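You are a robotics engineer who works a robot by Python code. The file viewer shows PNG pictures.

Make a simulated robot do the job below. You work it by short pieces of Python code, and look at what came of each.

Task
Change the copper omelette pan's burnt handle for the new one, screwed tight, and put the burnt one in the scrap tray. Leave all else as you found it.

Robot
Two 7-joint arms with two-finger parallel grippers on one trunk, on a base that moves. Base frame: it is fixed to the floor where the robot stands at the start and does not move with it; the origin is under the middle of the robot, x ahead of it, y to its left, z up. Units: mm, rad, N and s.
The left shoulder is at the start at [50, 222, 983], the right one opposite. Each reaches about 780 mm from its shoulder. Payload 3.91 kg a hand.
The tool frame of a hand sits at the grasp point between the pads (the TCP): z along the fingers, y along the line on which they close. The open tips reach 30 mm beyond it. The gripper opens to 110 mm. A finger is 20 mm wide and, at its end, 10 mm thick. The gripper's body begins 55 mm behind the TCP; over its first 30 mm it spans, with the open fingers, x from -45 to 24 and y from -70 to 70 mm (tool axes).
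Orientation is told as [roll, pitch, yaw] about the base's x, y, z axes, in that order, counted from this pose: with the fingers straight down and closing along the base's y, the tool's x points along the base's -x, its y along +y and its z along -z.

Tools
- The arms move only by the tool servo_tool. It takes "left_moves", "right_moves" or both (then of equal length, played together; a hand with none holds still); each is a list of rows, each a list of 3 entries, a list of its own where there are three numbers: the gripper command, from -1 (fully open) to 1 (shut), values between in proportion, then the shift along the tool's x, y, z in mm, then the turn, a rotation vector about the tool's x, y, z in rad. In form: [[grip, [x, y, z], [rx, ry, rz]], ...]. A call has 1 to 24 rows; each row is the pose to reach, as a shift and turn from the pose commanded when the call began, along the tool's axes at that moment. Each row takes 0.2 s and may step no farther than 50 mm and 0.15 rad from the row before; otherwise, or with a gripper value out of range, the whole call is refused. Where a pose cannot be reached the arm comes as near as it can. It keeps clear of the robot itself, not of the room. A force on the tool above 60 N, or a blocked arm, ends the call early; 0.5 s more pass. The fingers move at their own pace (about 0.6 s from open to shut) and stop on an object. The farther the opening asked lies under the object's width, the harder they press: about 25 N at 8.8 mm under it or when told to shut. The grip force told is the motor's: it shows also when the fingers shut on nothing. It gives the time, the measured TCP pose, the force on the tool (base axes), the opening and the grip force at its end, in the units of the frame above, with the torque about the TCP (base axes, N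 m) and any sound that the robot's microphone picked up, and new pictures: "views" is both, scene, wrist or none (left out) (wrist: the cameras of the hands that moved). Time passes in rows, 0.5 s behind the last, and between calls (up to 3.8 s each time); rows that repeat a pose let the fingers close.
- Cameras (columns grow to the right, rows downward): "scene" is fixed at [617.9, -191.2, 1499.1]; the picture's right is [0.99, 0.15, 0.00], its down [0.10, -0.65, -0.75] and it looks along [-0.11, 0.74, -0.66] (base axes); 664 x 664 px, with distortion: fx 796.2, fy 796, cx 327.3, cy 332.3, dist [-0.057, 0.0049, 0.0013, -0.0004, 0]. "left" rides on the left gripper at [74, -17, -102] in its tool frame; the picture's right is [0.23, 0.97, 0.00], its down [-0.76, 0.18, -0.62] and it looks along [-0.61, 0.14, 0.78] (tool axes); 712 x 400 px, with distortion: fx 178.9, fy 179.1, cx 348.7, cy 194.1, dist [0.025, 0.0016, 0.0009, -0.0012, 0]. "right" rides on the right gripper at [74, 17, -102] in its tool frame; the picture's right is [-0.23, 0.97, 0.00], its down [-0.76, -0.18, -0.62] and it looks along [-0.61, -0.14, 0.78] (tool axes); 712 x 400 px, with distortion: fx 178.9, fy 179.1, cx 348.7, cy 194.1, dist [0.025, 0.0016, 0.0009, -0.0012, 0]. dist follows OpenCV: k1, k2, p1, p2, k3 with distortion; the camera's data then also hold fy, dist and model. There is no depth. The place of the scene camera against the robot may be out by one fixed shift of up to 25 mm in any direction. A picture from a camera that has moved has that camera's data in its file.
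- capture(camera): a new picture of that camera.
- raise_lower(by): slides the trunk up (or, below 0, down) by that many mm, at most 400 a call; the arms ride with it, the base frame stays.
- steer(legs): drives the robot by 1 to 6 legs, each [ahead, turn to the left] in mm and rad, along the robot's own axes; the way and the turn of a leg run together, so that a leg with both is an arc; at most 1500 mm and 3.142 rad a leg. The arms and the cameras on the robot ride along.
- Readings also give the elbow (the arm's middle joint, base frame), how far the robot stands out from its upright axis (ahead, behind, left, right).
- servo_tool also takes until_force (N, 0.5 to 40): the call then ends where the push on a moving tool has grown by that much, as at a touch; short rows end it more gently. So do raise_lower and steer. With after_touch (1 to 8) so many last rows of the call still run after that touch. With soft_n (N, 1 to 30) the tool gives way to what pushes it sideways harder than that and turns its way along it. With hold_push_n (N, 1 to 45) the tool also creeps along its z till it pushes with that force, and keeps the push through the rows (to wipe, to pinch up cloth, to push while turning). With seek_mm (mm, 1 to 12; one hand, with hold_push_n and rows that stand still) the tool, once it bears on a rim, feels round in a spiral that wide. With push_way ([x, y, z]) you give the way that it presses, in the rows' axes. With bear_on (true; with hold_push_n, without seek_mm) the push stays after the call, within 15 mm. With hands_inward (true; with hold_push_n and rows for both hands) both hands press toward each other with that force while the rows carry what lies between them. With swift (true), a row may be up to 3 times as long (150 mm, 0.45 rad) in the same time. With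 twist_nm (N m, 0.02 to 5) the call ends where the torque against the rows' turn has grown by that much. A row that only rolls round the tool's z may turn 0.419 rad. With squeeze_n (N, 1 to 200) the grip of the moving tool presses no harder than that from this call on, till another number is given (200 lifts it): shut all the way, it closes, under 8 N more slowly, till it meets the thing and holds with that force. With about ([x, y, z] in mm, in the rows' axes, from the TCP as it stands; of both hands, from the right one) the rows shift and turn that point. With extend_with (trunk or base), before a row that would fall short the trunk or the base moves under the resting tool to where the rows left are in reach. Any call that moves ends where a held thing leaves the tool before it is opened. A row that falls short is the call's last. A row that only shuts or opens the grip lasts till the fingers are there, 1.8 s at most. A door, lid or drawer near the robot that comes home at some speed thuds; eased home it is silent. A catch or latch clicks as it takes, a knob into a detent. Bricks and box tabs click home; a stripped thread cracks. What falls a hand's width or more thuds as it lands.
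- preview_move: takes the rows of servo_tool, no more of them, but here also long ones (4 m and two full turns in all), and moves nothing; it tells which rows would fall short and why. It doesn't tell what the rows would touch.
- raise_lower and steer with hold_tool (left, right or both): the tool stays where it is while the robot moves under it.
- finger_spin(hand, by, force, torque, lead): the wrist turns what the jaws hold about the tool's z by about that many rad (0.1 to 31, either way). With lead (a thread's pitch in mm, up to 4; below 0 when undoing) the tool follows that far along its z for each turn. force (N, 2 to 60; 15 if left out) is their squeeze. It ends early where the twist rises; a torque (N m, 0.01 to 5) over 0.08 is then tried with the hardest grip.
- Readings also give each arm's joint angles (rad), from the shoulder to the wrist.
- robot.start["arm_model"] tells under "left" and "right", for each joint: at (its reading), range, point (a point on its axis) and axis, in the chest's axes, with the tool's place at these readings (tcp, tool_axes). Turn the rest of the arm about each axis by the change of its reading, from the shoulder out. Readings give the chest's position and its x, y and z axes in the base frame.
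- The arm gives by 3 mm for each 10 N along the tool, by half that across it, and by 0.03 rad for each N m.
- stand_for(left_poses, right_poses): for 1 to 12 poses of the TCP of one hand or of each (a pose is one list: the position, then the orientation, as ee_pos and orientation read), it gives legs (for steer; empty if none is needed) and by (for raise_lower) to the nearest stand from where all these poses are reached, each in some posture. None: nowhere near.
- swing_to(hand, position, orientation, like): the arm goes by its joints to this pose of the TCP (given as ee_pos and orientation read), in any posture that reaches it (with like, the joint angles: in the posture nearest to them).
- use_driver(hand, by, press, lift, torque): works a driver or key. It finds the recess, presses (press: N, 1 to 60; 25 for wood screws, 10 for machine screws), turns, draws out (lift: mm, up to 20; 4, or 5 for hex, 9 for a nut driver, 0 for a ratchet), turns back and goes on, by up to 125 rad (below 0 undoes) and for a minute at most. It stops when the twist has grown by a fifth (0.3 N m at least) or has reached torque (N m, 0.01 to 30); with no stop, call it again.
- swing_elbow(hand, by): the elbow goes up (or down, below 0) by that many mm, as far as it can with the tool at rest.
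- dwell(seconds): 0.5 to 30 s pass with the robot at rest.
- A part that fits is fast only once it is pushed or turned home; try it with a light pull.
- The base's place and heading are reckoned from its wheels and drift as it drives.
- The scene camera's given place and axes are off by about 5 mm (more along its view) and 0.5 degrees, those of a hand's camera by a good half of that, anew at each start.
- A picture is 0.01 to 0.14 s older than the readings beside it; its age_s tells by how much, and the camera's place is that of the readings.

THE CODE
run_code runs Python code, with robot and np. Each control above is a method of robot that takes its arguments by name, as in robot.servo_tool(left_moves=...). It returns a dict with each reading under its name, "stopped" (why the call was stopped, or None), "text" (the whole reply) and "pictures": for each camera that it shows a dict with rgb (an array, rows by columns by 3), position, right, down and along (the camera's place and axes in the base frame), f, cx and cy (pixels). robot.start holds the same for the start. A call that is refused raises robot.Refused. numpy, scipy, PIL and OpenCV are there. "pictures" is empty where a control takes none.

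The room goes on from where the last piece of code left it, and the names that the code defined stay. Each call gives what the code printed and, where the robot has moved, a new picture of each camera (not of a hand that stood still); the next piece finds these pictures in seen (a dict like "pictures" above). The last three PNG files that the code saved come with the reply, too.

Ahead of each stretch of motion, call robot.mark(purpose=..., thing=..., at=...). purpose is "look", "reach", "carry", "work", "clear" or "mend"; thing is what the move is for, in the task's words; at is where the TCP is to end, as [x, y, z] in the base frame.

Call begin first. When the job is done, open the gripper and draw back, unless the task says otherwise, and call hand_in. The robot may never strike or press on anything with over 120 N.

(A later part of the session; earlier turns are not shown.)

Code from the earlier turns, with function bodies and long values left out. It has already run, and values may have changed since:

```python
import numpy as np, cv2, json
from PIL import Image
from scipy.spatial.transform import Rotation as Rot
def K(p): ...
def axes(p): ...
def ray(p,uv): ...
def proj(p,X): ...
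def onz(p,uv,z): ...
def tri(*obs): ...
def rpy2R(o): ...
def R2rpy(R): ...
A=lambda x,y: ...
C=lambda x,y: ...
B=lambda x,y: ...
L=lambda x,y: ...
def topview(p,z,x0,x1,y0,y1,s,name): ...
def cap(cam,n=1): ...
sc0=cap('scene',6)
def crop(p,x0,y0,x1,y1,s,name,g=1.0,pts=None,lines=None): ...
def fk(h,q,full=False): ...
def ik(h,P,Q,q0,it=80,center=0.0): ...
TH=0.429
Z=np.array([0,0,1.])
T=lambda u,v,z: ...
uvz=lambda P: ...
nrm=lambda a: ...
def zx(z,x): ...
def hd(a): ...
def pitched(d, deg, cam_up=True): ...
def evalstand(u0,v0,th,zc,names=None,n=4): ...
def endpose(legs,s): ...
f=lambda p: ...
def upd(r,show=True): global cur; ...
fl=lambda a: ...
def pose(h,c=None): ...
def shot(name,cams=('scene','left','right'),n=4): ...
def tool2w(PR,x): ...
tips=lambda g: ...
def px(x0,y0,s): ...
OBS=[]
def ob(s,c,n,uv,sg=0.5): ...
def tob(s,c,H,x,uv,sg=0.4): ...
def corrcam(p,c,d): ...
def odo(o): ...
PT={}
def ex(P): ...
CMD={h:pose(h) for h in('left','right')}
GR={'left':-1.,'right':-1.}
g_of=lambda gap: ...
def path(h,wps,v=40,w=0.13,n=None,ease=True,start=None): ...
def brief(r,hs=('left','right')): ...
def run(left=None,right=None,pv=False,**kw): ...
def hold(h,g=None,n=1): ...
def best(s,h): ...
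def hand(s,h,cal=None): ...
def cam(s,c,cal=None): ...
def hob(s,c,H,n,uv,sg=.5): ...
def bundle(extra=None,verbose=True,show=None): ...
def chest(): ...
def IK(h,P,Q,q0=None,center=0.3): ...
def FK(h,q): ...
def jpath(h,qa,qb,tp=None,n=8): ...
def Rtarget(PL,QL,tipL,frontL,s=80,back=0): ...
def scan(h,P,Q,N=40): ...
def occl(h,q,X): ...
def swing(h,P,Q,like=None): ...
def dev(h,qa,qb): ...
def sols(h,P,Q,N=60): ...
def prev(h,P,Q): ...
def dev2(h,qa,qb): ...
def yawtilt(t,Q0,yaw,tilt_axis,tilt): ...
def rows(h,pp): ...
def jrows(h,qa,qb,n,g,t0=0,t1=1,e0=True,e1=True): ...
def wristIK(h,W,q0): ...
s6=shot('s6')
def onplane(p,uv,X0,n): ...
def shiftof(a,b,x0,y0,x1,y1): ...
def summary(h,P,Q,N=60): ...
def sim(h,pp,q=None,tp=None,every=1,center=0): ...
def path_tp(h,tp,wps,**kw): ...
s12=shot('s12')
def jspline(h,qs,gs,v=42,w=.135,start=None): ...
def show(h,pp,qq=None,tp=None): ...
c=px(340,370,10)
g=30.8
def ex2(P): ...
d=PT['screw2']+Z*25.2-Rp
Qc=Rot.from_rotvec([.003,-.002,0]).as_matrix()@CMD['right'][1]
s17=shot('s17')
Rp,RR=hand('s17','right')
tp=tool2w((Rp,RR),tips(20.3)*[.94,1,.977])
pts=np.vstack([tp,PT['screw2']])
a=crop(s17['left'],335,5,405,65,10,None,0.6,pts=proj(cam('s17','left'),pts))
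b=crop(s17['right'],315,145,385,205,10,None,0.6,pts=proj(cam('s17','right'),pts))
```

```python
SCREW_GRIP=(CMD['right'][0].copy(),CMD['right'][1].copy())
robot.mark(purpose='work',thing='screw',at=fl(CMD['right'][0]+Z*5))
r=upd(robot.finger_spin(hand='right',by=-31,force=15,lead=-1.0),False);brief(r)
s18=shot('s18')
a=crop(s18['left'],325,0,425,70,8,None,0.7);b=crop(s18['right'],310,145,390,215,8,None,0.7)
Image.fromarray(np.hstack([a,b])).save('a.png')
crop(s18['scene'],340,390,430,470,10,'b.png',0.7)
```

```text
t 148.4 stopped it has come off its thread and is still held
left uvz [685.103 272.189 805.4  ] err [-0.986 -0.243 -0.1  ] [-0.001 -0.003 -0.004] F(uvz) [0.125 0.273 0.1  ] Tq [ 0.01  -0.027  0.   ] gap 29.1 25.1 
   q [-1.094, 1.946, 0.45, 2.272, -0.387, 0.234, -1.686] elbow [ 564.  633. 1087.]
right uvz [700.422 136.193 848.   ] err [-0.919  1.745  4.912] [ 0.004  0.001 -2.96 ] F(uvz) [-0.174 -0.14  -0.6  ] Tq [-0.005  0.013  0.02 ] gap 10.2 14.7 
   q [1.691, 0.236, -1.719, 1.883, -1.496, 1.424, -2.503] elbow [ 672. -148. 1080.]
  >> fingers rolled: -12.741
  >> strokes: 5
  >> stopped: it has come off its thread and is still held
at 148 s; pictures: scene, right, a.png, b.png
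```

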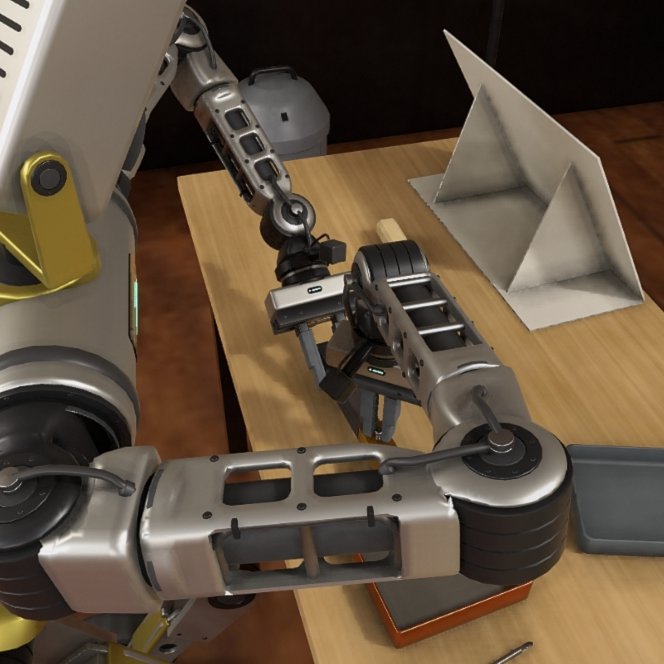

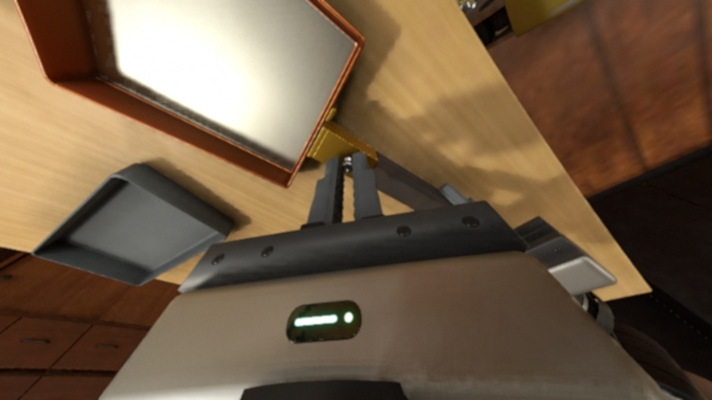

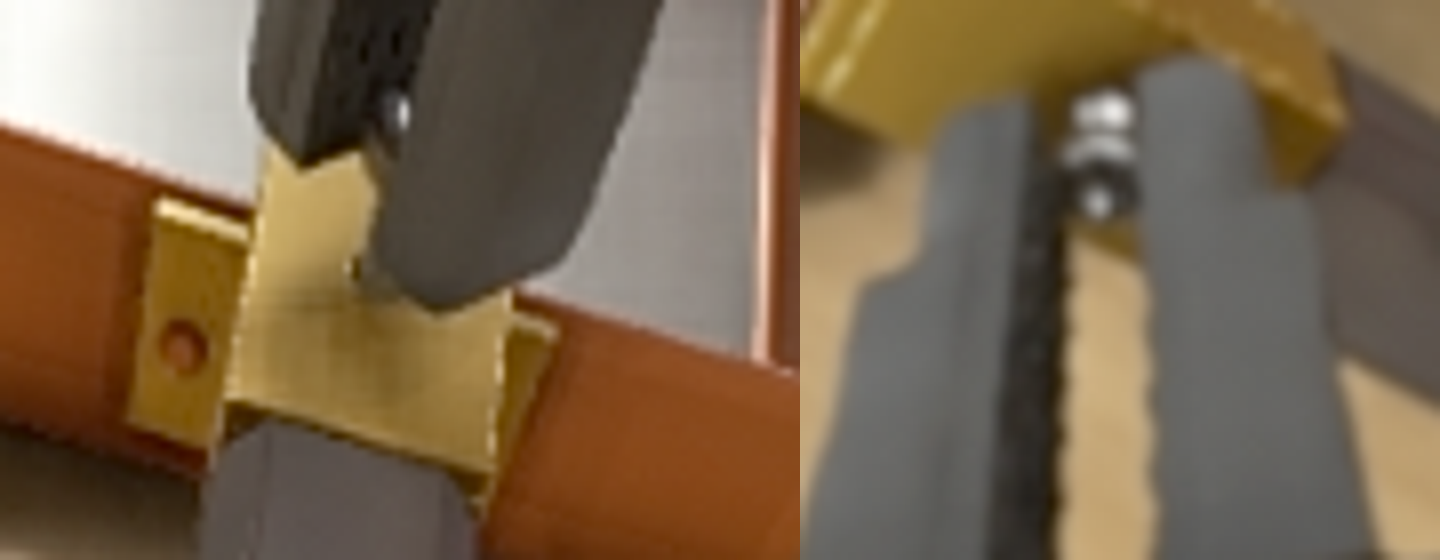

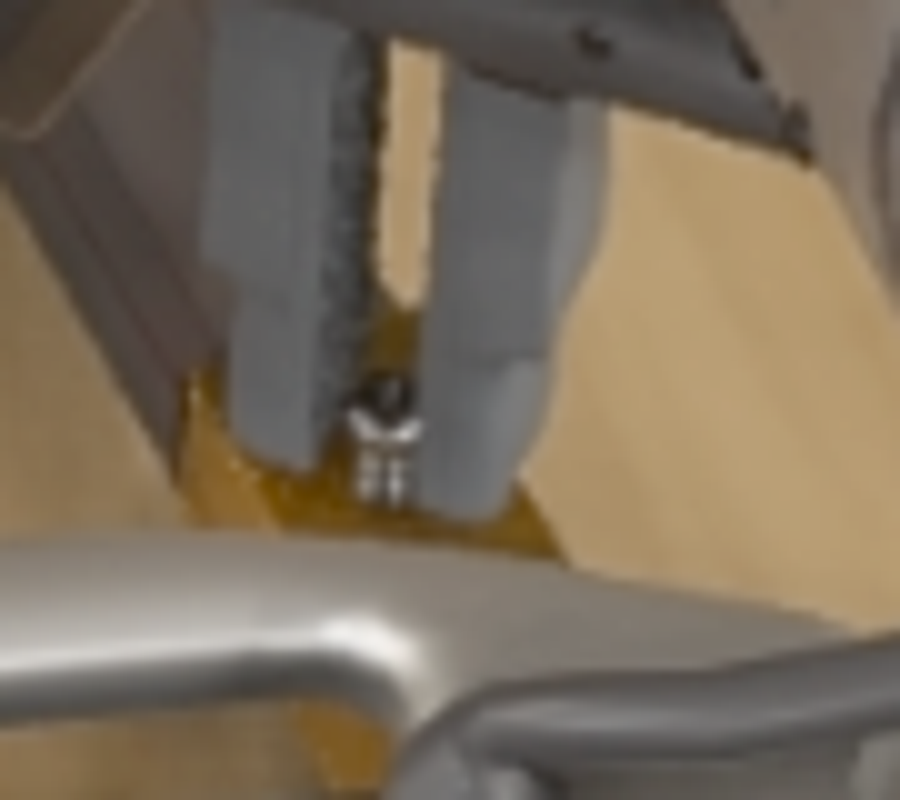

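```python
CMD['right']=hand('s18','right');GR['right']=1.
SCREW_OFF=CMD['right']
P0_,Q0=CMD['right']
robot.mark(purpose='carry',thing='screw',at=fl(P0_+Z*32))
run(right=path('right',[(P0_+Z*32,Q0,1.)],v=5.5),until_force=4,squeeze_n=15)
s19=shot('s19')
a=crop(s19['left'],335,0,425,70,8,None,0.7);b=crop(s19['right'],310,125,390,195,8,None,0.7)
Image.fromarray(np.hstack([a,b])).save('a.png')
crop(s19['scene'],340,370,430,470,10,'b.png',0.7)
```

```text
t 150.4 stopped None
right uvz [701.895 136.289 881.7  ] err [1.169 0.404 1.561] [-0.    -0.    -0.002] F(uvz) [-0.091  0.042  0.5  ] Tq [ 0.013  0.005 -0.02 ] gap 10.2 14.1 
   q [1.74, 0.243, -1.663, 1.88, -1.429, 1.477, -2.512] elbow [ 670. -149. 1095.]
  >> right joints allow a turn about the tool's z of: [6.283, -0.349]
at 150 s; pictures: scene, right, a.png, b.png
```

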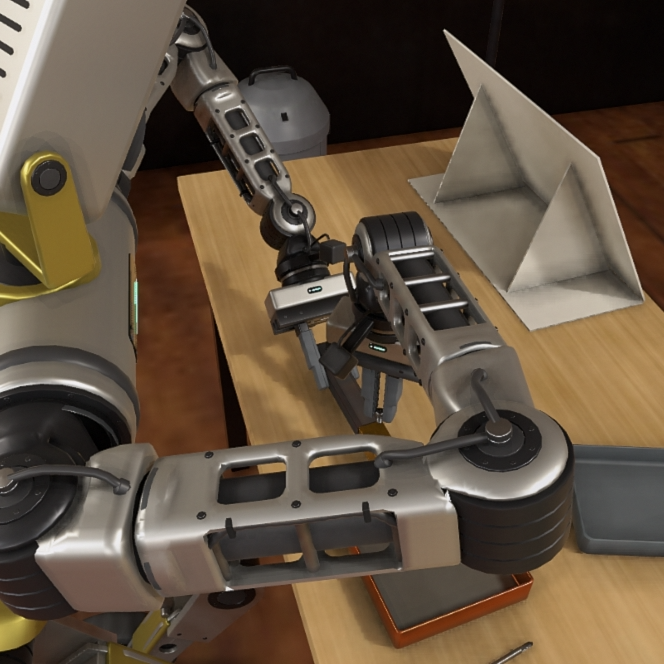

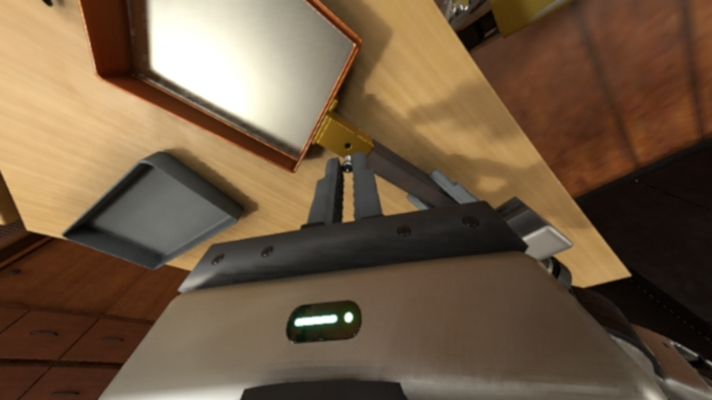

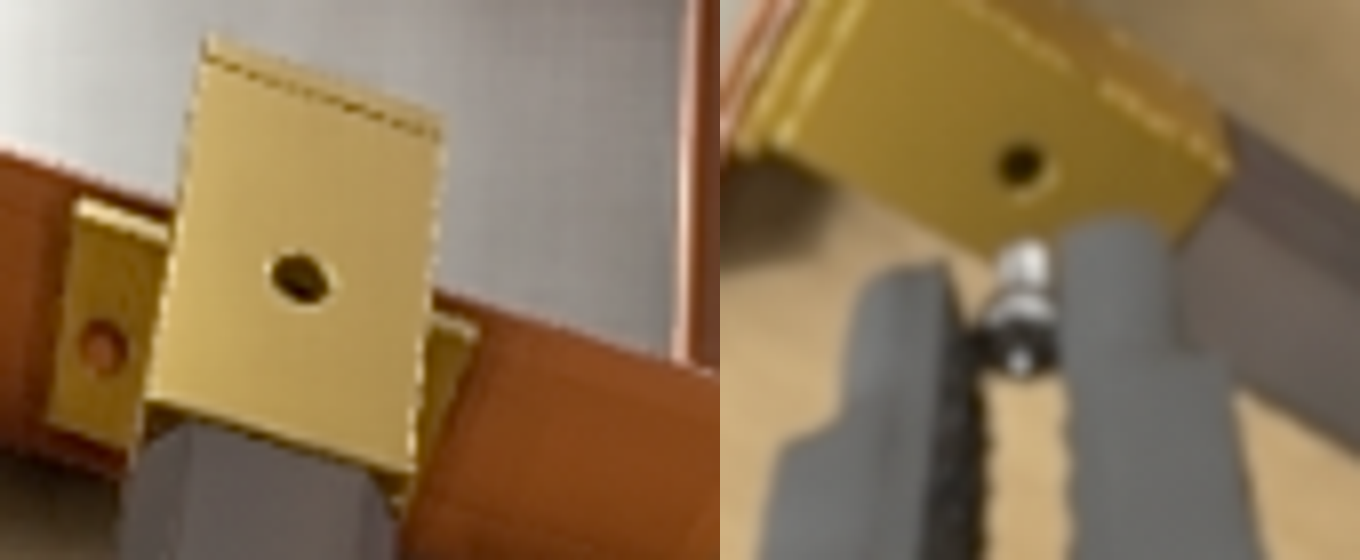

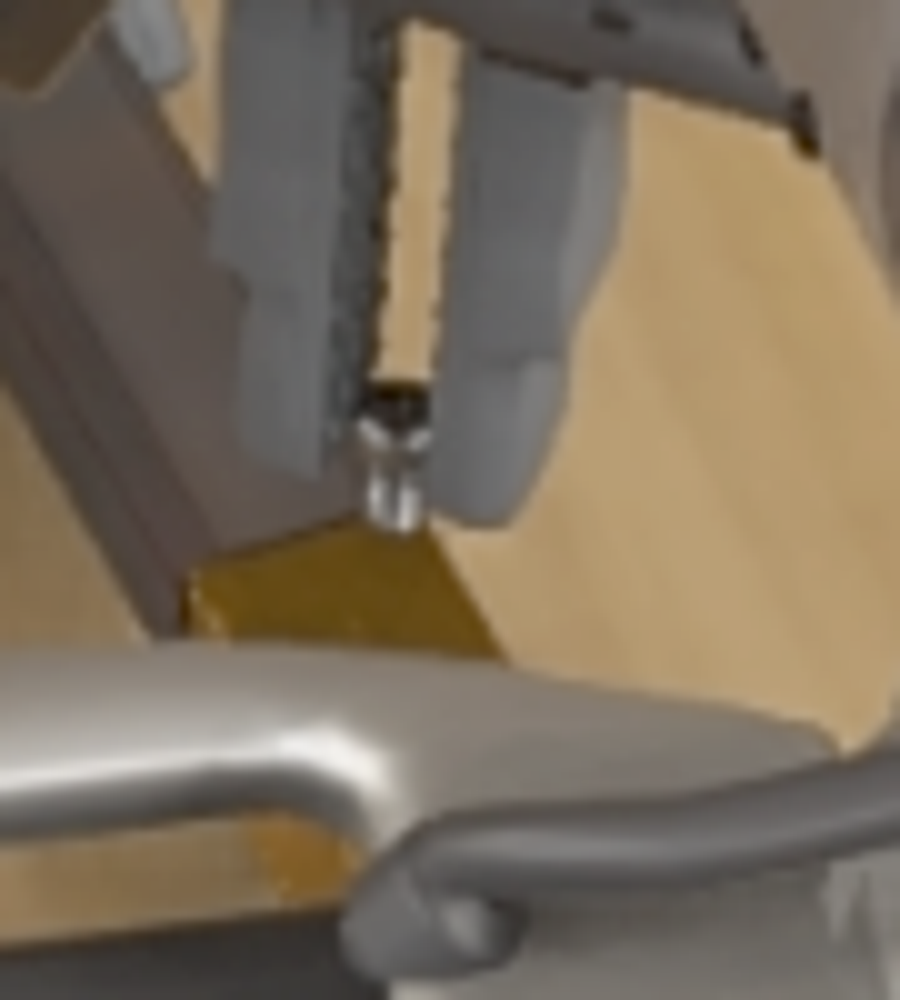

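```python
BURNT_IN=(CMD['left'][0].copy(),CMD['left'][1].copy())
sa=nrm(T(-np.sin(np.radians(6.0)),np.cos(np.radians(6.0)),0))
P0_,Q0=CMD['left']
robot.mark(purpose='work',thing='burnt handle',at=fl(P0_+sa*65))
run(left=path('left',[(P0_+sa*12,Q0,1.)],v=3.5),until_force=8)
s20=shot('s20')
print(shiftof(s19['scene'],s20['scene'],380,615,420,655),shiftof(s19['right'],s20['right'],325,125,365,150))
a=crop(s20['left'],335,0,425,70,8,None,0.7);b=crop(s20['right'],310,115,410,185,8,None,0.7)
Image.fromarray(np.hstack([a,b])).save('a.png')
```

```text
t 151.7 stopped None
left uvz [685.817 283.848 804.2  ] err [ 0.919  0.326 -1.3  ] [-0.002 -0.004 -0.003] F(uvz) [-0.25  -0.546  0.3  ] Tq [-0.024  0.044 -0.02 ] gap 29.1 25.5 
   q [-1.042, 1.902, 0.398, 2.265, -0.414, 0.279, -1.686] elbow [ 551.  641. 1086.]
  >> left joints allow a turn about the tool's z of: [1.571, -6.109]
(array([ 0.02, -0.02]), 1.0) (array([-0.14,  0.03]), 0.969)
at 152 s; pictures: scene, left, a.png
```

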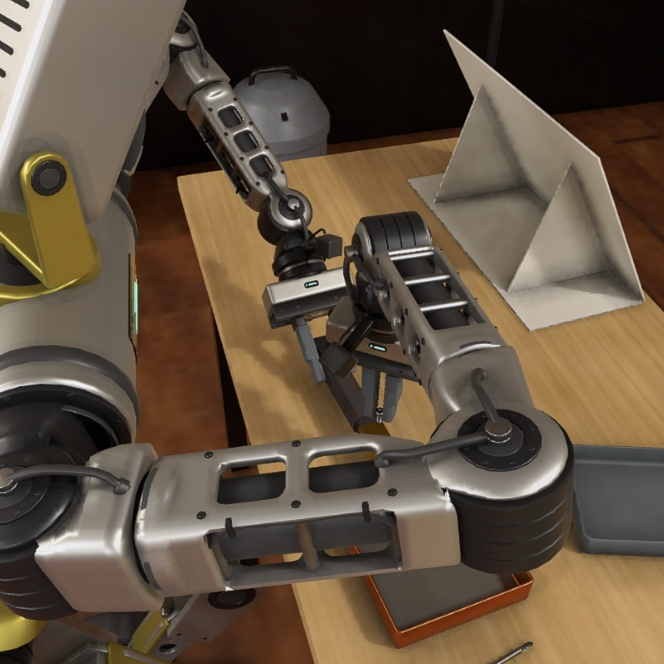

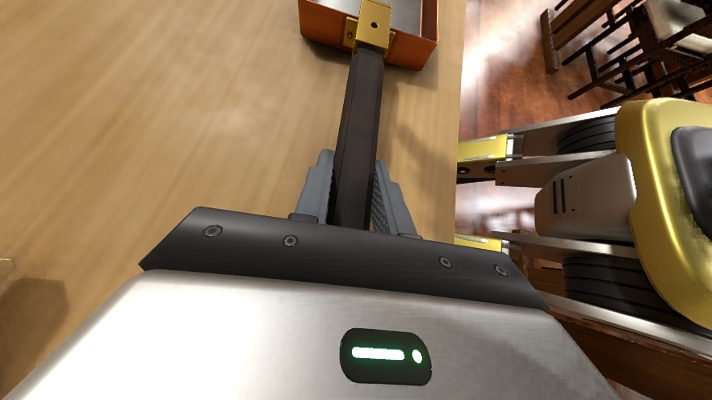

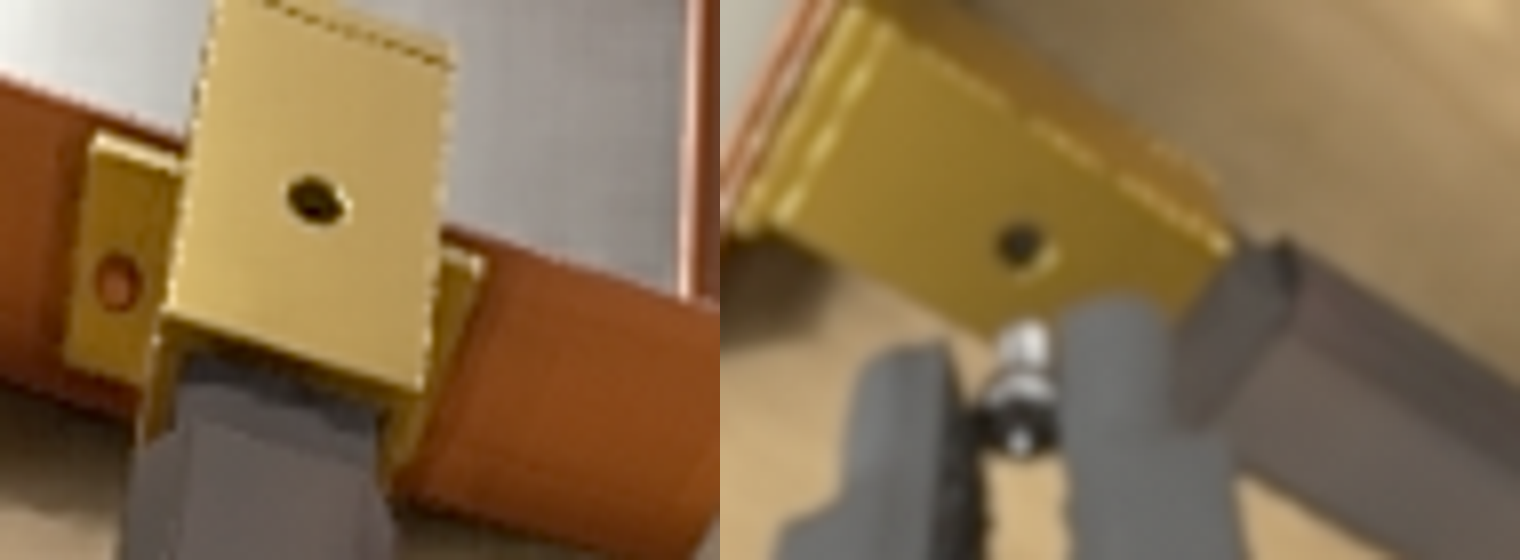

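```python
crop(s6['left'],110,0,310,140,6,'a.png',0.7)
crop(s12['right'],390,70,590,210,6,'b.png',0.7)
```

```text
at 152 s; pictures: a.png, b.png
```

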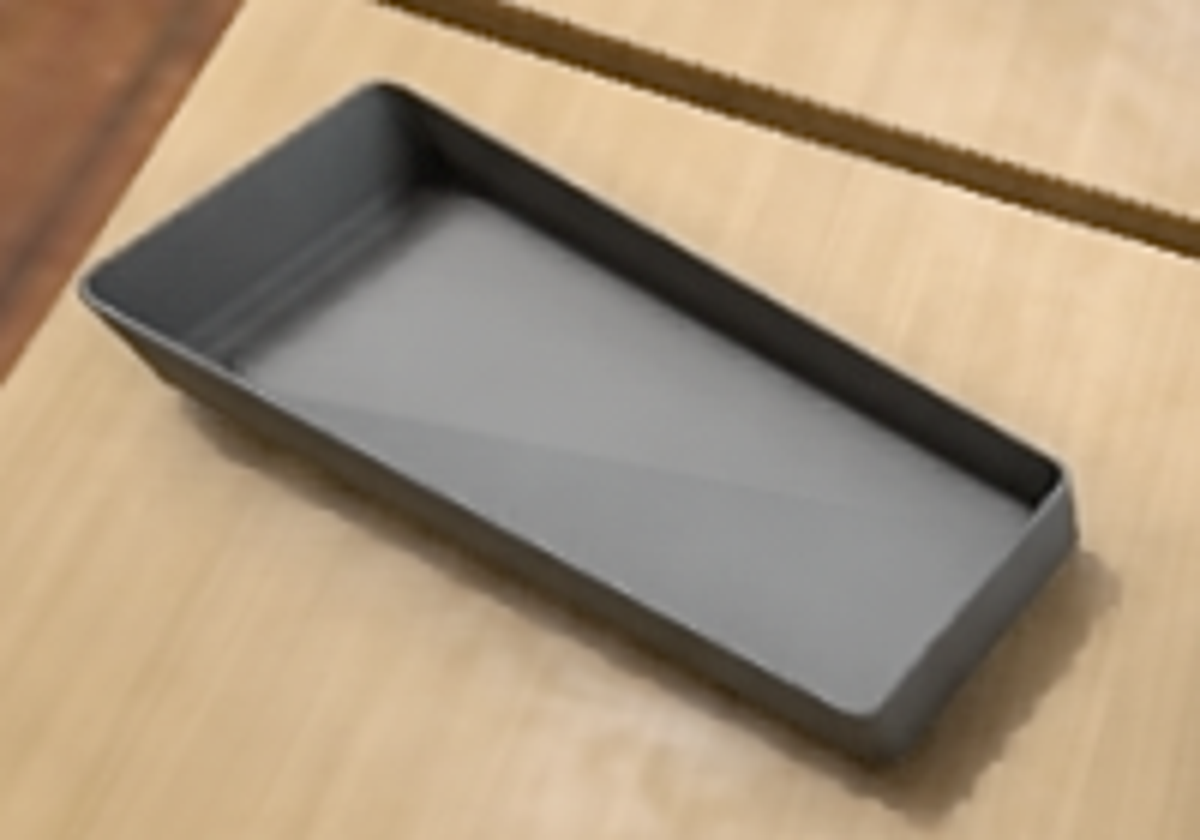

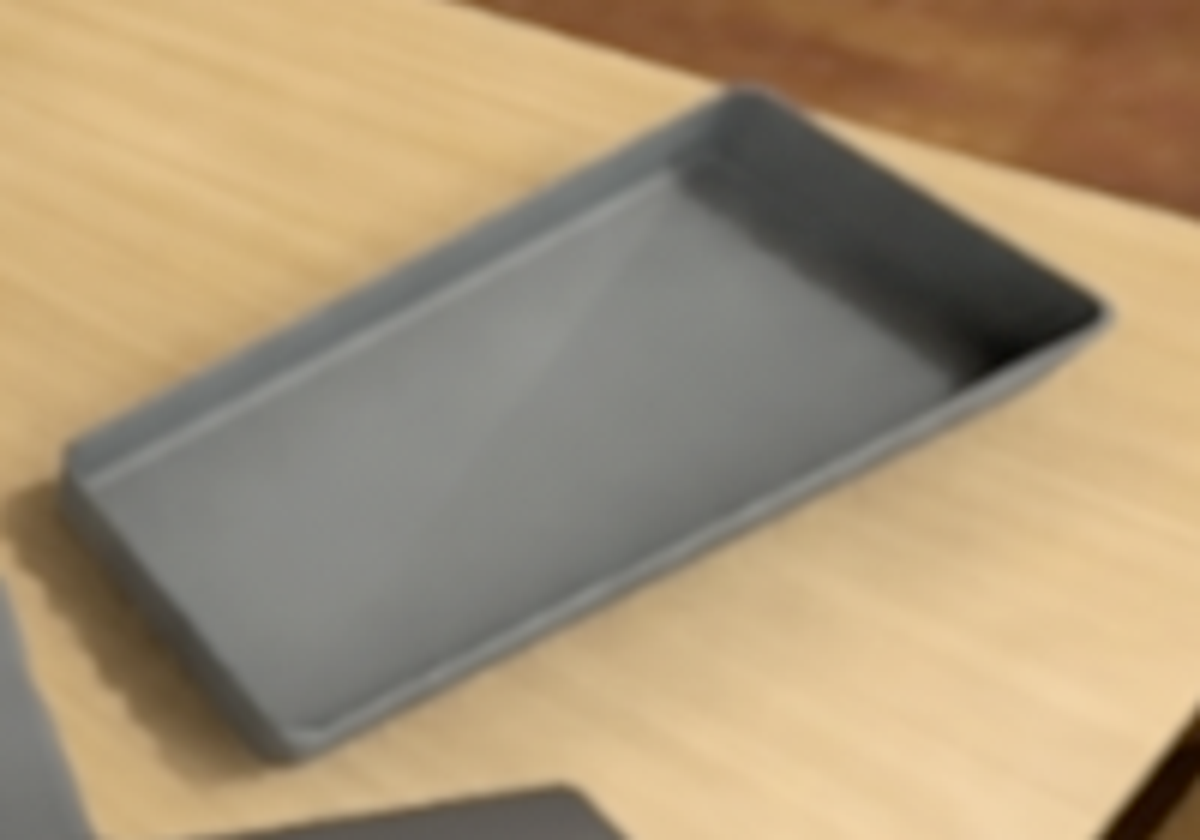

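```python
a=px(110,0,6);b=px(390,70,6);cL=cam('s6','left');cR=cam('s12','right')
TC={}
for n,ua,ub in[('NL',(868,720),(66,452)),('NR',(1069,468),(300,742)),('FL',(80,292),(745,84)),('FR',(385,78),(1114,314))]:
    X,e=tri((cL,a(*ua)),(cR,b(*ub)));TC[n]=X;print(n,uvz(X),e)
tn=(TC['NL']+TC['NR'])/2;tf=(TC['FL']+TC['FR'])/2;td=nrm((tf-tn)*[1,1,0]);print(uvz(tn),uvz(td),np.linalg.norm(tf-tn))
PTR=(tn+td*60)*[1,1,0]+Z*790;QTR=pitched(td,37)
P0_,Q0=CMD['left']
qo=IK('left',P0_+sa*52,Q0,center=0);print('out',qo)
qt=IK('left',PTR+Z*45,QTR,[1.45,-.05,-1.9,1.13,.5,-.86,-1.6],center=0);print('tray',qt,IK('left',PTR,QTR,qt[0],center=0))
tenon=Q0.T@(-sa*163-Z*8.5)
jpath('left',qo[0],qt[0],tenon,10)
```

```text
NL [913.218  82.007 787.374] [0.142 0.142]
NR [872.985 -35.469 789.503] [1.07 1.07]
FL [1151.126    0.831  789.532] [0.422 0.422]
FR [1110.56  -115.284  790.245] [1.123 1.123]
[893.102  23.269 788.438] [ 0.947 -0.321  0.   ] 251.00307395635937
out (array([-0.535,  1.685, -0.063,  2.217, -0.623,  0.517, -1.592]), np.float64(0.009203003368998545), np.float64(1.1052253515717368e-05), np.float64(0.2959428409438254), array([ 486.221,  661.969, 1065.815]))
tray (array([ 1.528, -0.029, -1.862,  1.204,  0.662, -0.943, -1.681]), np.float64(0.03808519474225511), np.float64(2.3596230689638147e-05), np.float64(0.372478108729273), array([ 718.299,  315.84 , 1029.328])) (array([ 1.44 , -0.058, -1.906,  1.13 ,  0.577, -0.889, -1.628]), np.float64(0.030081512666190597), np.float64(2.474092660633615e-05), np.float64(0.3435145083578183), array([ 713.798,  307.894, 1002.831]))
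0.00 tcp [679. 336. 805.] z [ 0.09 -0.81 -0.57] x [ 0.06 -0.57  0.82] elb [ 486.  662. 1066.] ('tip', array([696., 174., 797.]))
0.10 tcp [741. 356. 805.] z [ 0.38 -0.81 -0.44] x [ 0.21 -0.39  0.9 ] elb [ 464.  665. 1021.] ('tip', array([812., 210., 821.]))
0.20 tcp [793. 368. 795.] z [ 0.59 -0.74 -0.33] x [ 0.32 -0.17  0.93] elb [461. 656. 971.] ('tip', array([901., 251., 830.]))
0.30 tcp [837. 359. 777.] z [ 0.71 -0.65 -0.27] x [0.39 0.05 0.92] elb [477. 637. 923.] ('tip', array([969., 273., 820.]))
0.40 tcp [875. 324. 758.] z [ 0.76 -0.59 -0.26] x [0.46 0.21 0.86] elb [510. 606. 886.] ('tip', array([1020.,  260.,  796.]))
0.50 tcp [905. 265. 745.] z [ 0.76 -0.57 -0.3 ] x [0.54 0.3  0.79] elb [556. 568. 866.] ('tip', array([1056.,  210.,  771.]))
0.60 tcp [924. 192. 743.] z [ 0.72 -0.58 -0.38] x [0.62 0.3  0.73] elb [606. 522. 865.] ('tip', array([1077.,  137.,  755.]))
0.70 tcp [932. 120. 752.] z [ 0.68 -0.57 -0.46] x [0.67 0.22 0.7 ] elb [654. 472. 884.] ('tip', array([1084.,   60.,  749.]))
0.80 tcp [935.  62. 768.] z [ 0.65 -0.53 -0.55] x [0.69 0.1  0.72] elb [692. 419. 922.] ('tip', array([1084.,   -3.,  754.]))
0.90 tcp [939.  23. 794.] z [ 0.67 -0.42 -0.61] x [ 0.66 -0.05  0.75] elb [714. 367. 972.] ('tip', array([1089.,  -40.,  775.]))
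1.00 tcp [950.   4. 835.] z [ 0.76 -0.26 -0.6 ] x [ 0.57 -0.19  0.8 ] elb [ 718.  316. 1029.] ('tip', array([1104.,  -49.,  821.]))
at 152 s; pictures: none, as the robot has not moved
```

```python
POUT=P0_+sa*52
def topath(back=0,up=60):
    return [(POUT,Q0,1.,30),(POUT+Z*up+sa*back,pitched(hd(TH-1.35),35),1.),(T(800,270,885),pitched(hd(TH-0.8),35),1.),(T(915,70,865),pitched(hd(TH-0.42),36),1.),(PTR+Z*42,QTR,1.)]
PRA=T(700,-85,890);QRA=CMD['right'][1]
for back,up in[(5,60),(30,90)]:
    pl=path('left',topath(back,up));pr=path('right',[(PRA,QRA)],v=35)
    print(len(pl),len(pr));run(left=pl,right=pr,pv=True)
sim('left',pl,tp=tenon)
```

```text
17 8
17 left hand would fall short: row 12, 13, 14, 15, 16, 17 (row 12: joint 1, 2 at its end (1 is at the shoulder); short by 22.0 mm and 0.035 rad; the last pose is in reach with the trunk moved by 50.0 mm; with extend_with the robot looks for a place from which the rows are in reach)
18 8
18 left hand would fall short: row 13, 14, 15, 16, 17, 18 (row 13: joint 1, 2 at its end (1 is at the shoulder); short by 26.0 mm and 0.035 rad; the last pose is in reach with the trunk moved by 50.0 mm; with extend_with the robot looks for a place from which the rows are in reach)
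0 [683. 303. 806.] [-0.92  1.83  0.28  2.25 -0.47  0.35 -1.67] err 0 elb [ 529.  648. 1083.] [700. 141. 797.]
1 [680. 330. 806.] [-0.64  1.72  0.03  2.22 -0.58  0.48 -1.62] err 0 elb [ 494.  660. 1071.] [697. 168. 797.]
2 [678. 348. 824.] [-0.16  1.78 -0.44  2.25 -0.44  0.51 -1.72] err 0 elb [ 479.  660. 1098.] [700. 187. 816.]
3 [677. 362. 876.] [ 0.11  1.97 -0.62  2.31 -0.19  0.56 -1.81] err 0 elb [ 456.  647. 1154.] [706. 201. 867.]
4 [677. 365. 895.] [ 0.21  2.04 -0.68  2.36 -0.12  0.54 -1.8 ] err 0 elb [ 440.  641. 1173.] [717. 207. 887.]
5 [694. 353. 894.] [ 0.14  2.02 -0.6   2.4  -0.1   0.37 -1.72] err 0 elb [ 449.  642. 1169.] [753. 201. 886.]
6 [725. 330. 892.] [-0.14  2.   -0.29  2.4  -0.12  0.15 -1.56] err 0 elb [ 486.  639. 1164.] [803. 187. 883.]
7 [762. 302. 889.] [-0.51  2.07  0.11  2.37 -0.06 -0.08 -1.45] err 0 elb [ 536.  622. 1164.] [857. 169. 880.]
8 [795. 275. 886.] [-0.75  2.19  0.37  2.32  0.04 -0.29 -1.37] err 0 elb [ 582.  595. 1166.] [905. 155. 877.]
9 [819. 249. 883.] [-0.88  2.32  0.51  2.26  0.11 -0.41 -1.3 ] err 0 elb [ 617.  565. 1168.] [938. 137. 874.]
10 [840. 218. 881.] [-0.96  2.47  0.61  2.19  0.18 -0.51 -1.23] err 0 elb [ 646.  528. 1172.] [966. 114. 871.]
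11 [859. 184. 878.] [-1.09  2.55  0.79  2.09  0.37 -0.62 -1.35] err 0 elb [ 671.  504. 1152.] [991.  88. 868.]
12 [877. 148. 875.] [-1.13  2.55  0.91  1.99  0.48 -0.72 -1.4 ] err 59 elb [ 675.  502. 1145.] [1014.   61.  865.]
13 [894. 112. 871.] [-1.13  2.55  0.98  1.91  0.53 -0.81 -1.37] err 124 elb [ 675.  502. 1146.] [1036.   34.  861.]
14 [911.  78. 867.] [-1.13  2.55  1.02  1.84  0.57 -0.9  -1.33] err 186 elb [ 675.  501. 1147.] [1058.    9.  855.]
15 [928.  47. 857.] [-1.13  2.55  1.04  1.77  0.59 -0.96 -1.28] err 245 elb [ 675.  501. 1147.] [1078.  -15.  845.]
16 [944.  16. 840.] [-1.13  2.55  1.04  1.72  0.59 -1.01 -1.21] err 304 elb [ 675.  501. 1147.] [1096.  -39.  826.]
17 [950.   4. 832.] [-1.13  2.55  1.03  1.7   0.59 -1.03 -1.17] err 328 elb [ 675.  501. 1147.] [1104.  -49.  818.]
at 152 s; pictures: scene
```

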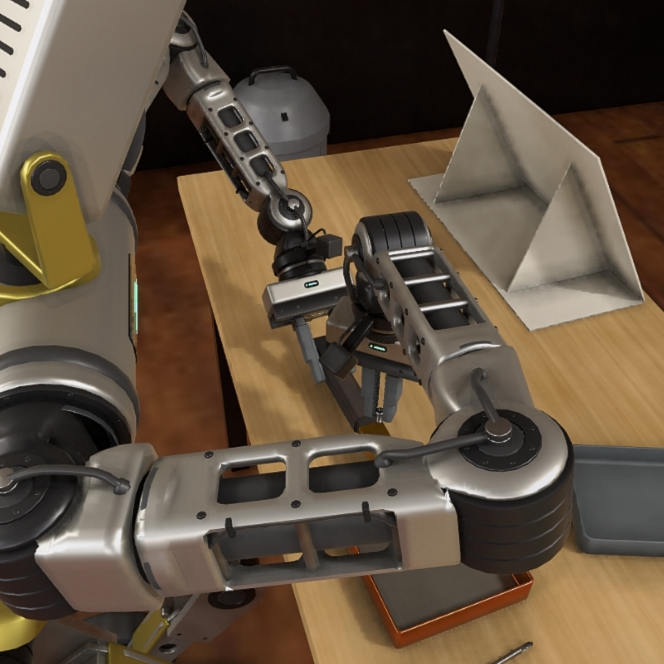

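```python
pl=path('left',[(P0_+sa*44,Q0,1.,11),(POUT+sa*2+Z*8,Q0,1.,12),(POUT+sa*4+Z*70,Q0,1.,30)])
for p in pl: print(np.round(uvz(p[0]),1))
pr=path('right',[(PRA,QRA)],n=len(pl))
robot.mark(purpose='carry',thing='burnt handle',at=fl(PTR))
run(left=pl,right=pr)
s21=shot('s21')
print(shiftof(sc0,s21['scene'],360,420,405,470))
crop(s21['left'],310,0,430,120,8,'a.png',0.7)
```

```text
[684.2 289.9 805.5]
[683.1 300.2 805.5]
[682.1 310.1 805.5]
[681.1 319.5 805.5]
[680.2 328.6 805.6]
[679.2 337.4 812.5]
[679.1 338.9 829.4]
[679.  339.6 860.1]
[679.  339.6 875.5]
t 153.9 stopped None
left uvz [678.71  340.432 875.6  ] err [-0.591  0.614  0.1  ] [-0.001 -0.001 -0.005] F(uvz) [ 0.034  0.314 -1.   ] Tq [ 0.023 -0.022  0.01 ] gap 29.1 24.8 
   q [-0.016, 1.895, -0.426, 2.307, -0.349, 0.581, -1.653] elbow [ 473.  653. 1133.]
right uvz [699.292 -85.529 891.3  ] err [-0.424 -0.776  1.3  ] [ 0.003 -0.001  0.001] F(uvz) [-0.413  0.299 -0.3  ] Tq [-0.015  0.04   0.02 ] gap 10.2 14.5 
   q [1.772, 0.997, -1.677, 2.145, -1.447, 1.566, -2.995] elbow [ 538. -324. 1079.]
  >> left joints allow a turn about the tool's z of: [1.571, -5.76]
  >> right joints allow a turn about the tool's z of: [5.934, 0.0]
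(array([0.54, 1.31]), 0.833)
at 154 s; pictures: scene, right, left, a.png
```

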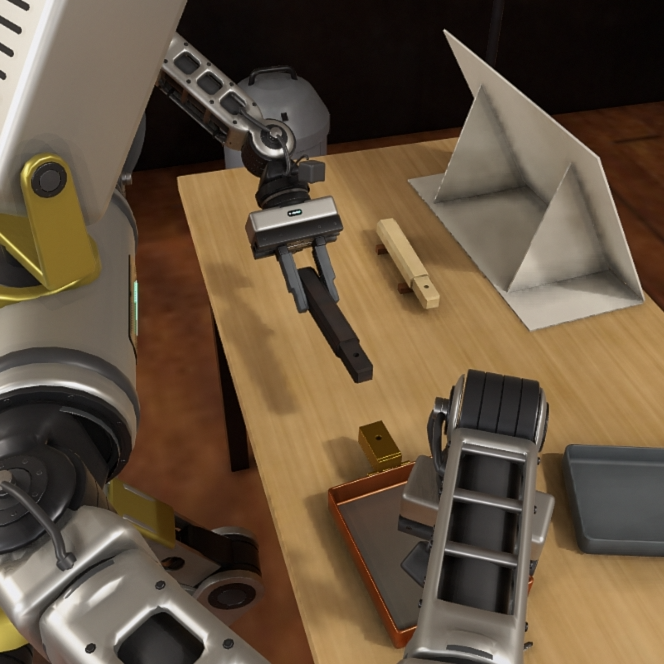

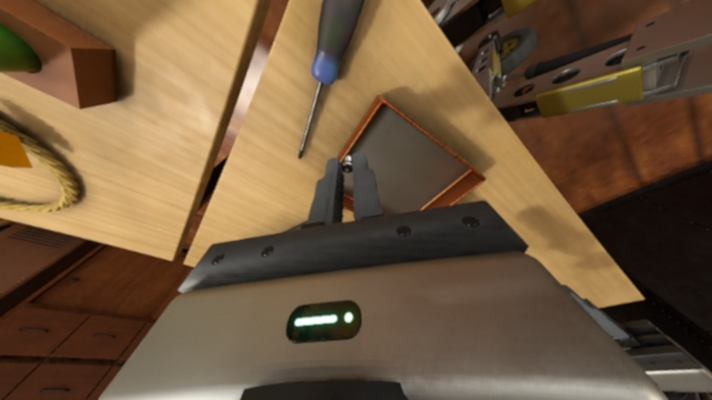

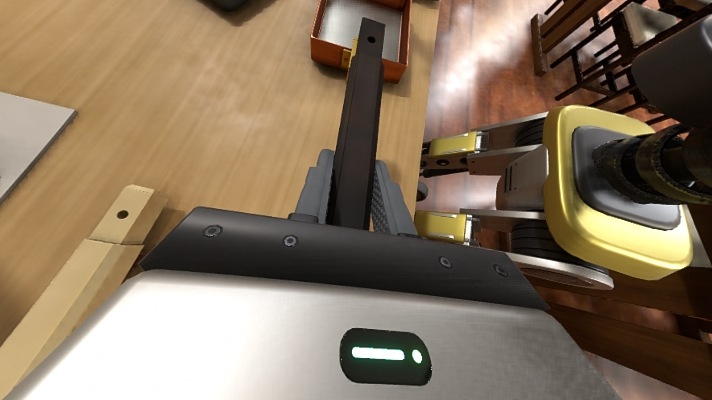

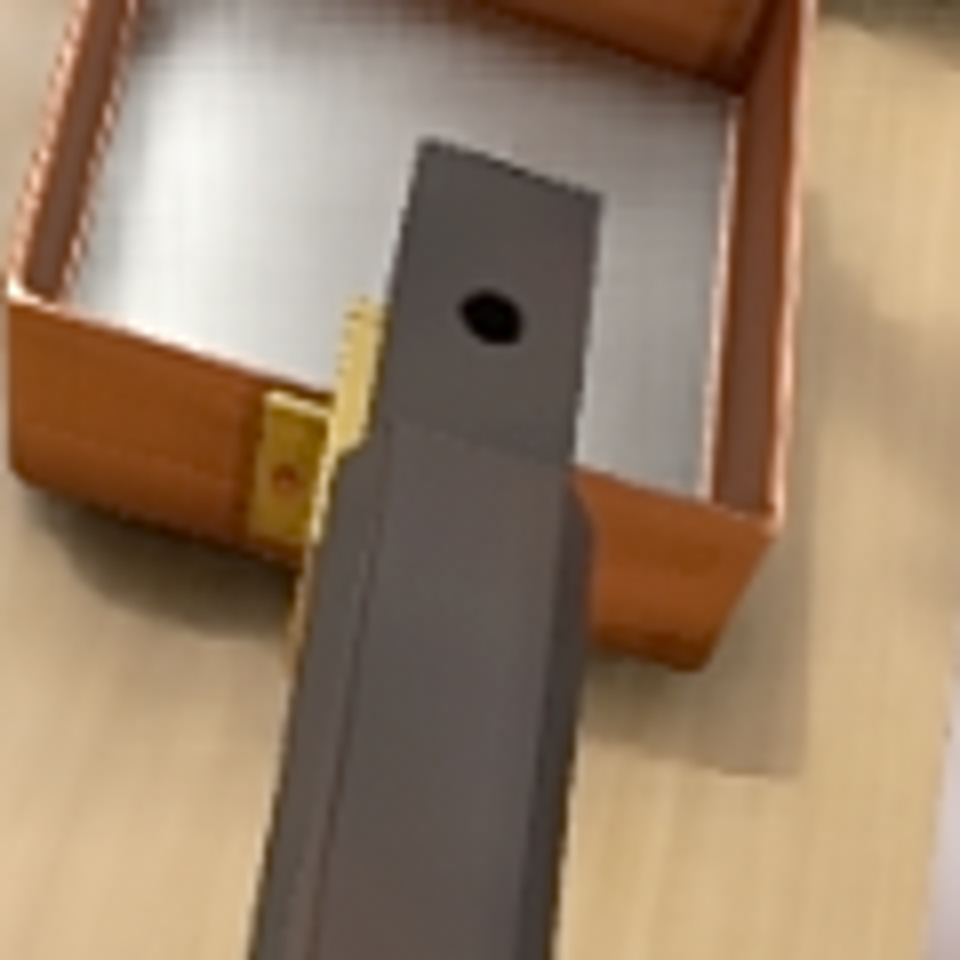

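```python
qa=IK('left',*CMD['left'],center=0)[0];print(qa)
for P,Q,lk in[(T(770,300,905),pitched(hd(TH-0.95),33),[1.2,1.15,-1.55,2.35,-.1,-.1,-1.5]),(T(850,200,900),pitched(hd(TH-0.65),33),[1.55,.65,-1.85,2.1,.4,-.5,-1.6]),(PTR+Z*70,QTR,[1.7,-.05,-2.0,1.25,.8,-.9,-1.6])]:
    s=IK('left',P,Q,lk,center=0);print(np.round(s[0],2),np.round(s[4]),dev('left',qa,s[0]),dev2('left',qa,s[0]));jpath('left',qa,s[0],tenon,6)
```

```text
[-0.013  1.898 -0.43   2.31  -0.347  0.578 -1.653]
[ 2.33  1.39 -2.55  2.36  1.37 -0.34 -2.98] [ 510.  654. 1079.] (np.float64(49.994144658551996), np.float64(0.0)) 71.51466176121657
0.00 tcp [679. 340. 875.] z [ 0.09 -0.81 -0.57] x [ 0.06 -0.57  0.82] elb [ 472.  652. 1134.] ('tip', array([696., 178., 867.]))
0.17 tcp [719. 342. 910.] z [ 0.35 -0.86 -0.37] x [ 0.07 -0.37  0.92] elb [ 445.  662. 1106.] ('tip', array([772., 190., 938.]))
0.33 tcp [752. 342. 932.] z [ 0.53 -0.82 -0.22] x [ 0.07 -0.22  0.97] elb [ 439.  667. 1073.] ('tip', array([830., 209., 985.]))
0.50 tcp [775. 333. 939.] z [ 0.61 -0.77 -0.17] x [ 0.1  -0.14  0.98] elb [ 452.  667. 1049.] ('tip', array([ 867.,  214., 1001.]))
0.67 tcp [785. 315. 934.] z [ 0.62 -0.75 -0.23] x [ 0.17 -0.16  0.97] elb [ 476.  664. 1041.] ('tip', array([886., 197., 987.]))
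0.83 tcp [783. 299. 921.] z [ 0.57 -0.73 -0.37] x [ 0.25 -0.27  0.93] elb [ 499.  659. 1052.] ('tip', array([883., 174., 951.]))
1.00 tcp [770. 300. 905.] z [ 0.49 -0.68 -0.54] x [ 0.32 -0.44  0.84] elb [ 510.  654. 1079.] ('tip', array([864., 167., 902.]))
[ 1.84  0.84 -2.04  2.17  0.52 -0.7  -1.77] [ 651.  561. 1093.] (np.float64(52.407528439653035), np.float64(0.0)) 57.774922556011845
0.00 tcp [679. 340. 875.] z [ 0.09 -0.81 -0.57] x [ 0.06 -0.57  0.82] elb [ 472.  652. 1134.] ('tip', array([696., 178., 867.]))
0.17 tcp [734. 334. 897.] z [ 0.37 -0.85 -0.38] x [ 0.15 -0.34  0.93] elb [ 459.  665. 1082.] ('tip', array([798., 187., 925.]))
0.33 tcp [778. 317. 910.] z [ 0.54 -0.81 -0.23] x [ 0.22 -0.13  0.97] elb [ 476.  664. 1034.] ('tip', array([871., 193., 963.]))
0.50 tcp [811. 283. 916.] z [ 0.61 -0.77 -0.19] x [ 0.29 -0.    0.96] elb [ 518.  651. 1004.] ('tip', array([919., 175., 974.]))
0.67 tcp [829. 237. 915.] z [ 0.62 -0.74 -0.25] x [ 0.37 -0.    0.93] elb [ 571.  628. 1004.] ('tip', array([946., 134., 962.]))
0.83 tcp [838. 202. 908.] z [ 0.62 -0.68 -0.39] x [ 0.42 -0.13  0.9 ] elb [ 620.  597. 1035.] ('tip', array([960.,  96., 931.]))
1.00 tcp [850. 200. 900.] z [ 0.67 -0.51 -0.54] x [ 0.43 -0.33  0.84] elb [ 651.  561. 1093.] ('tip', array([979., 101., 897.]))
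[ 1.69 -0.05 -2.    1.24  0.81 -0.89 -1.6 ] [ 717.  309. 1072.] (np.float64(140.75545245274702), np.float64(53.46774177778195)) 141.0147300826591
0.00 tcp [679. 340. 875.] z [ 0.09 -0.81 -0.57] x [ 0.06 -0.57  0.82] elb [ 472.  652. 1134.] ('tip', array([696., 178., 867.]))
0.17 tcp [782. 352. 877.] z [ 0.48 -0.82 -0.3 ] x [ 0.26 -0.2   0.95] elb [ 472.  665. 1039.] ('tip', array([870., 221., 916.]))
0.33 tcp [862. 327. 850.] z [ 0.66 -0.72 -0.19] x [0.4  0.13 0.91] elb [519. 640. 959.] ('tip', array([988., 237., 903.]))
0.50 tcp [917. 242. 820.] z [ 0.69 -0.68 -0.25] x [0.55 0.27 0.79] elb [596. 581. 921.] ('tip', array([1059.,  170.,  854.]))
0.67 tcp [937. 131. 807.] z [ 0.64 -0.65 -0.42] x [0.67 0.2  0.72] elb [672. 499. 936.] ('tip', array([1083.,   57.,  812.]))
0.83 tcp [940.  45. 815.] z [ 0.63 -0.52 -0.58] x [0.69 0.01 0.73] elb [718. 405. 994.] ('tip', array([1086.,  -27.,  798.]))
1.00 tcp [950.   4. 860.] z [ 0.76 -0.26 -0.6 ] x [ 0.57 -0.19  0.8 ] elb [ 717.  309. 1072.] ('tip', array([1104.,  -49.,  846.]))
at 154 s; pictures: none, as the robot has not moved
```

```python
for P,Q,lk in[(T(890,120,885),pitched(hd(TH-0.5),35),[1.8,.45,-2.,1.85,.7,-.8,-1.7]),(T(850,200,900),pitched(hd(TH-0.65),33),[1.55,.65,-1.85,2.1,.4,-.5,-1.6])]:
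    s=IK('left',P,Q,lk,center=0);print(np.round(s[0],2),np.round(s[4]),dev('left',qa,s[0]),dev2('left',qa,s[0]));jpath('left',qa,s[0],tenon,6)
    if dev('left',qa,s[0])[1]>25: continue
    try: swing('left',P,Q,s[0]);break
    except robot.Refused as e: print(e)
s22=shot('s22')
```

```text
[ 1.77  0.46 -1.98  1.89  0.58 -0.89 -1.59] [ 706.  462. 1093.] (np.float64(80.74168058412901), np.float64(0.0)) 82.05422203336103
0.00 tcp [679. 340. 875.] z [ 0.09 -0.81 -0.57] x [ 0.06 -0.57  0.82] elb [ 472.  652. 1134.] ('tip', array([696., 178., 867.]))
0.17 tcp [752. 337. 892.] z [ 0.42 -0.84 -0.34] x [ 0.2  -0.28  0.94] elb [ 464.  665. 1064.] ('tip', array([827., 195., 927.]))
0.33 tcp [811. 314. 897.] z [ 0.59 -0.78 -0.19] x [ 0.3  -0.01  0.96] elb [ 496.  657. 1002.] ('tip', array([918., 205., 953.]))
0.50 tcp [853. 261. 894.] z [ 0.65 -0.74 -0.18] x [0.41 0.13 0.9 ] elb [555. 628. 969.] ('tip', array([977., 170., 947.]))
0.67 tcp [872. 189. 889.] z [ 0.64 -0.71 -0.29] x [0.51 0.11 0.86] elb [624. 582. 975.] ('tip', array([1004.,  100.,  923.]))
0.83 tcp [877. 133. 882.] z [ 0.64 -0.62 -0.46] x [ 0.55 -0.05  0.84] elb [ 680.  525. 1020.] ('tip', array([1012.,   42.,  891.]))
1.00 tcp [890. 120. 885.] z [ 0.72 -0.39 -0.57] x [ 0.5  -0.27  0.82] elb [ 706.  462. 1093.] ('tip', array([1033.,   41.,  877.]))
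it found no way there; nothing moved
[ 1.84  0.84 -2.04  2.17  0.52 -0.7  -1.77] [ 651.  561. 1093.] (np.float64(52.407528439653035), np.float64(0.0)) 57.774922556011845
0.00 tcp [679. 340. 875.] z [ 0.09 -0.81 -0.57] x [ 0.06 -0.57  0.82] elb [ 472.  652. 1134.] ('tip', array([696., 178., 867.]))
0.17 tcp [734. 334. 897.] z [ 0.37 -0.85 -0.38] x [ 0.15 -0.34  0.93] elb [ 459.  665. 1082.] ('tip', array([798., 187., 925.]))
0.33 tcp [778. 317. 910.] z [ 0.54 -0.81 -0.23] x [ 0.22 -0.13  0.97] elb [ 476.  664. 1034.] ('tip', array([871., 193., 963.]))
0.50 tcp [811. 283. 916.] z [ 0.61 -0.77 -0.19] x [ 0.29 -0.    0.96] elb [ 518.  651. 1004.] ('tip', array([919., 175., 974.]))
0.67 tcp [829. 237. 915.] z [ 0.62 -0.74 -0.25] x [ 0.37 -0.    0.93] elb [ 571.  628. 1004.] ('tip', array([946., 134., 962.]))
0.83 tcp [838. 202. 908.] z [ 0.62 -0.68 -0.39] x [ 0.42 -0.13  0.9 ] elb [ 620.  597. 1035.] ('tip', array([960.,  96., 931.]))
1.00 tcp [850. 200. 900.] z [ 0.67 -0.51 -0.54] x [ 0.43 -0.33  0.84] elb [ 651.  561. 1093.] ('tip', array([979., 101., 897.]))
it found no way there; nothing moved
at 154 s; pictures: scene
```

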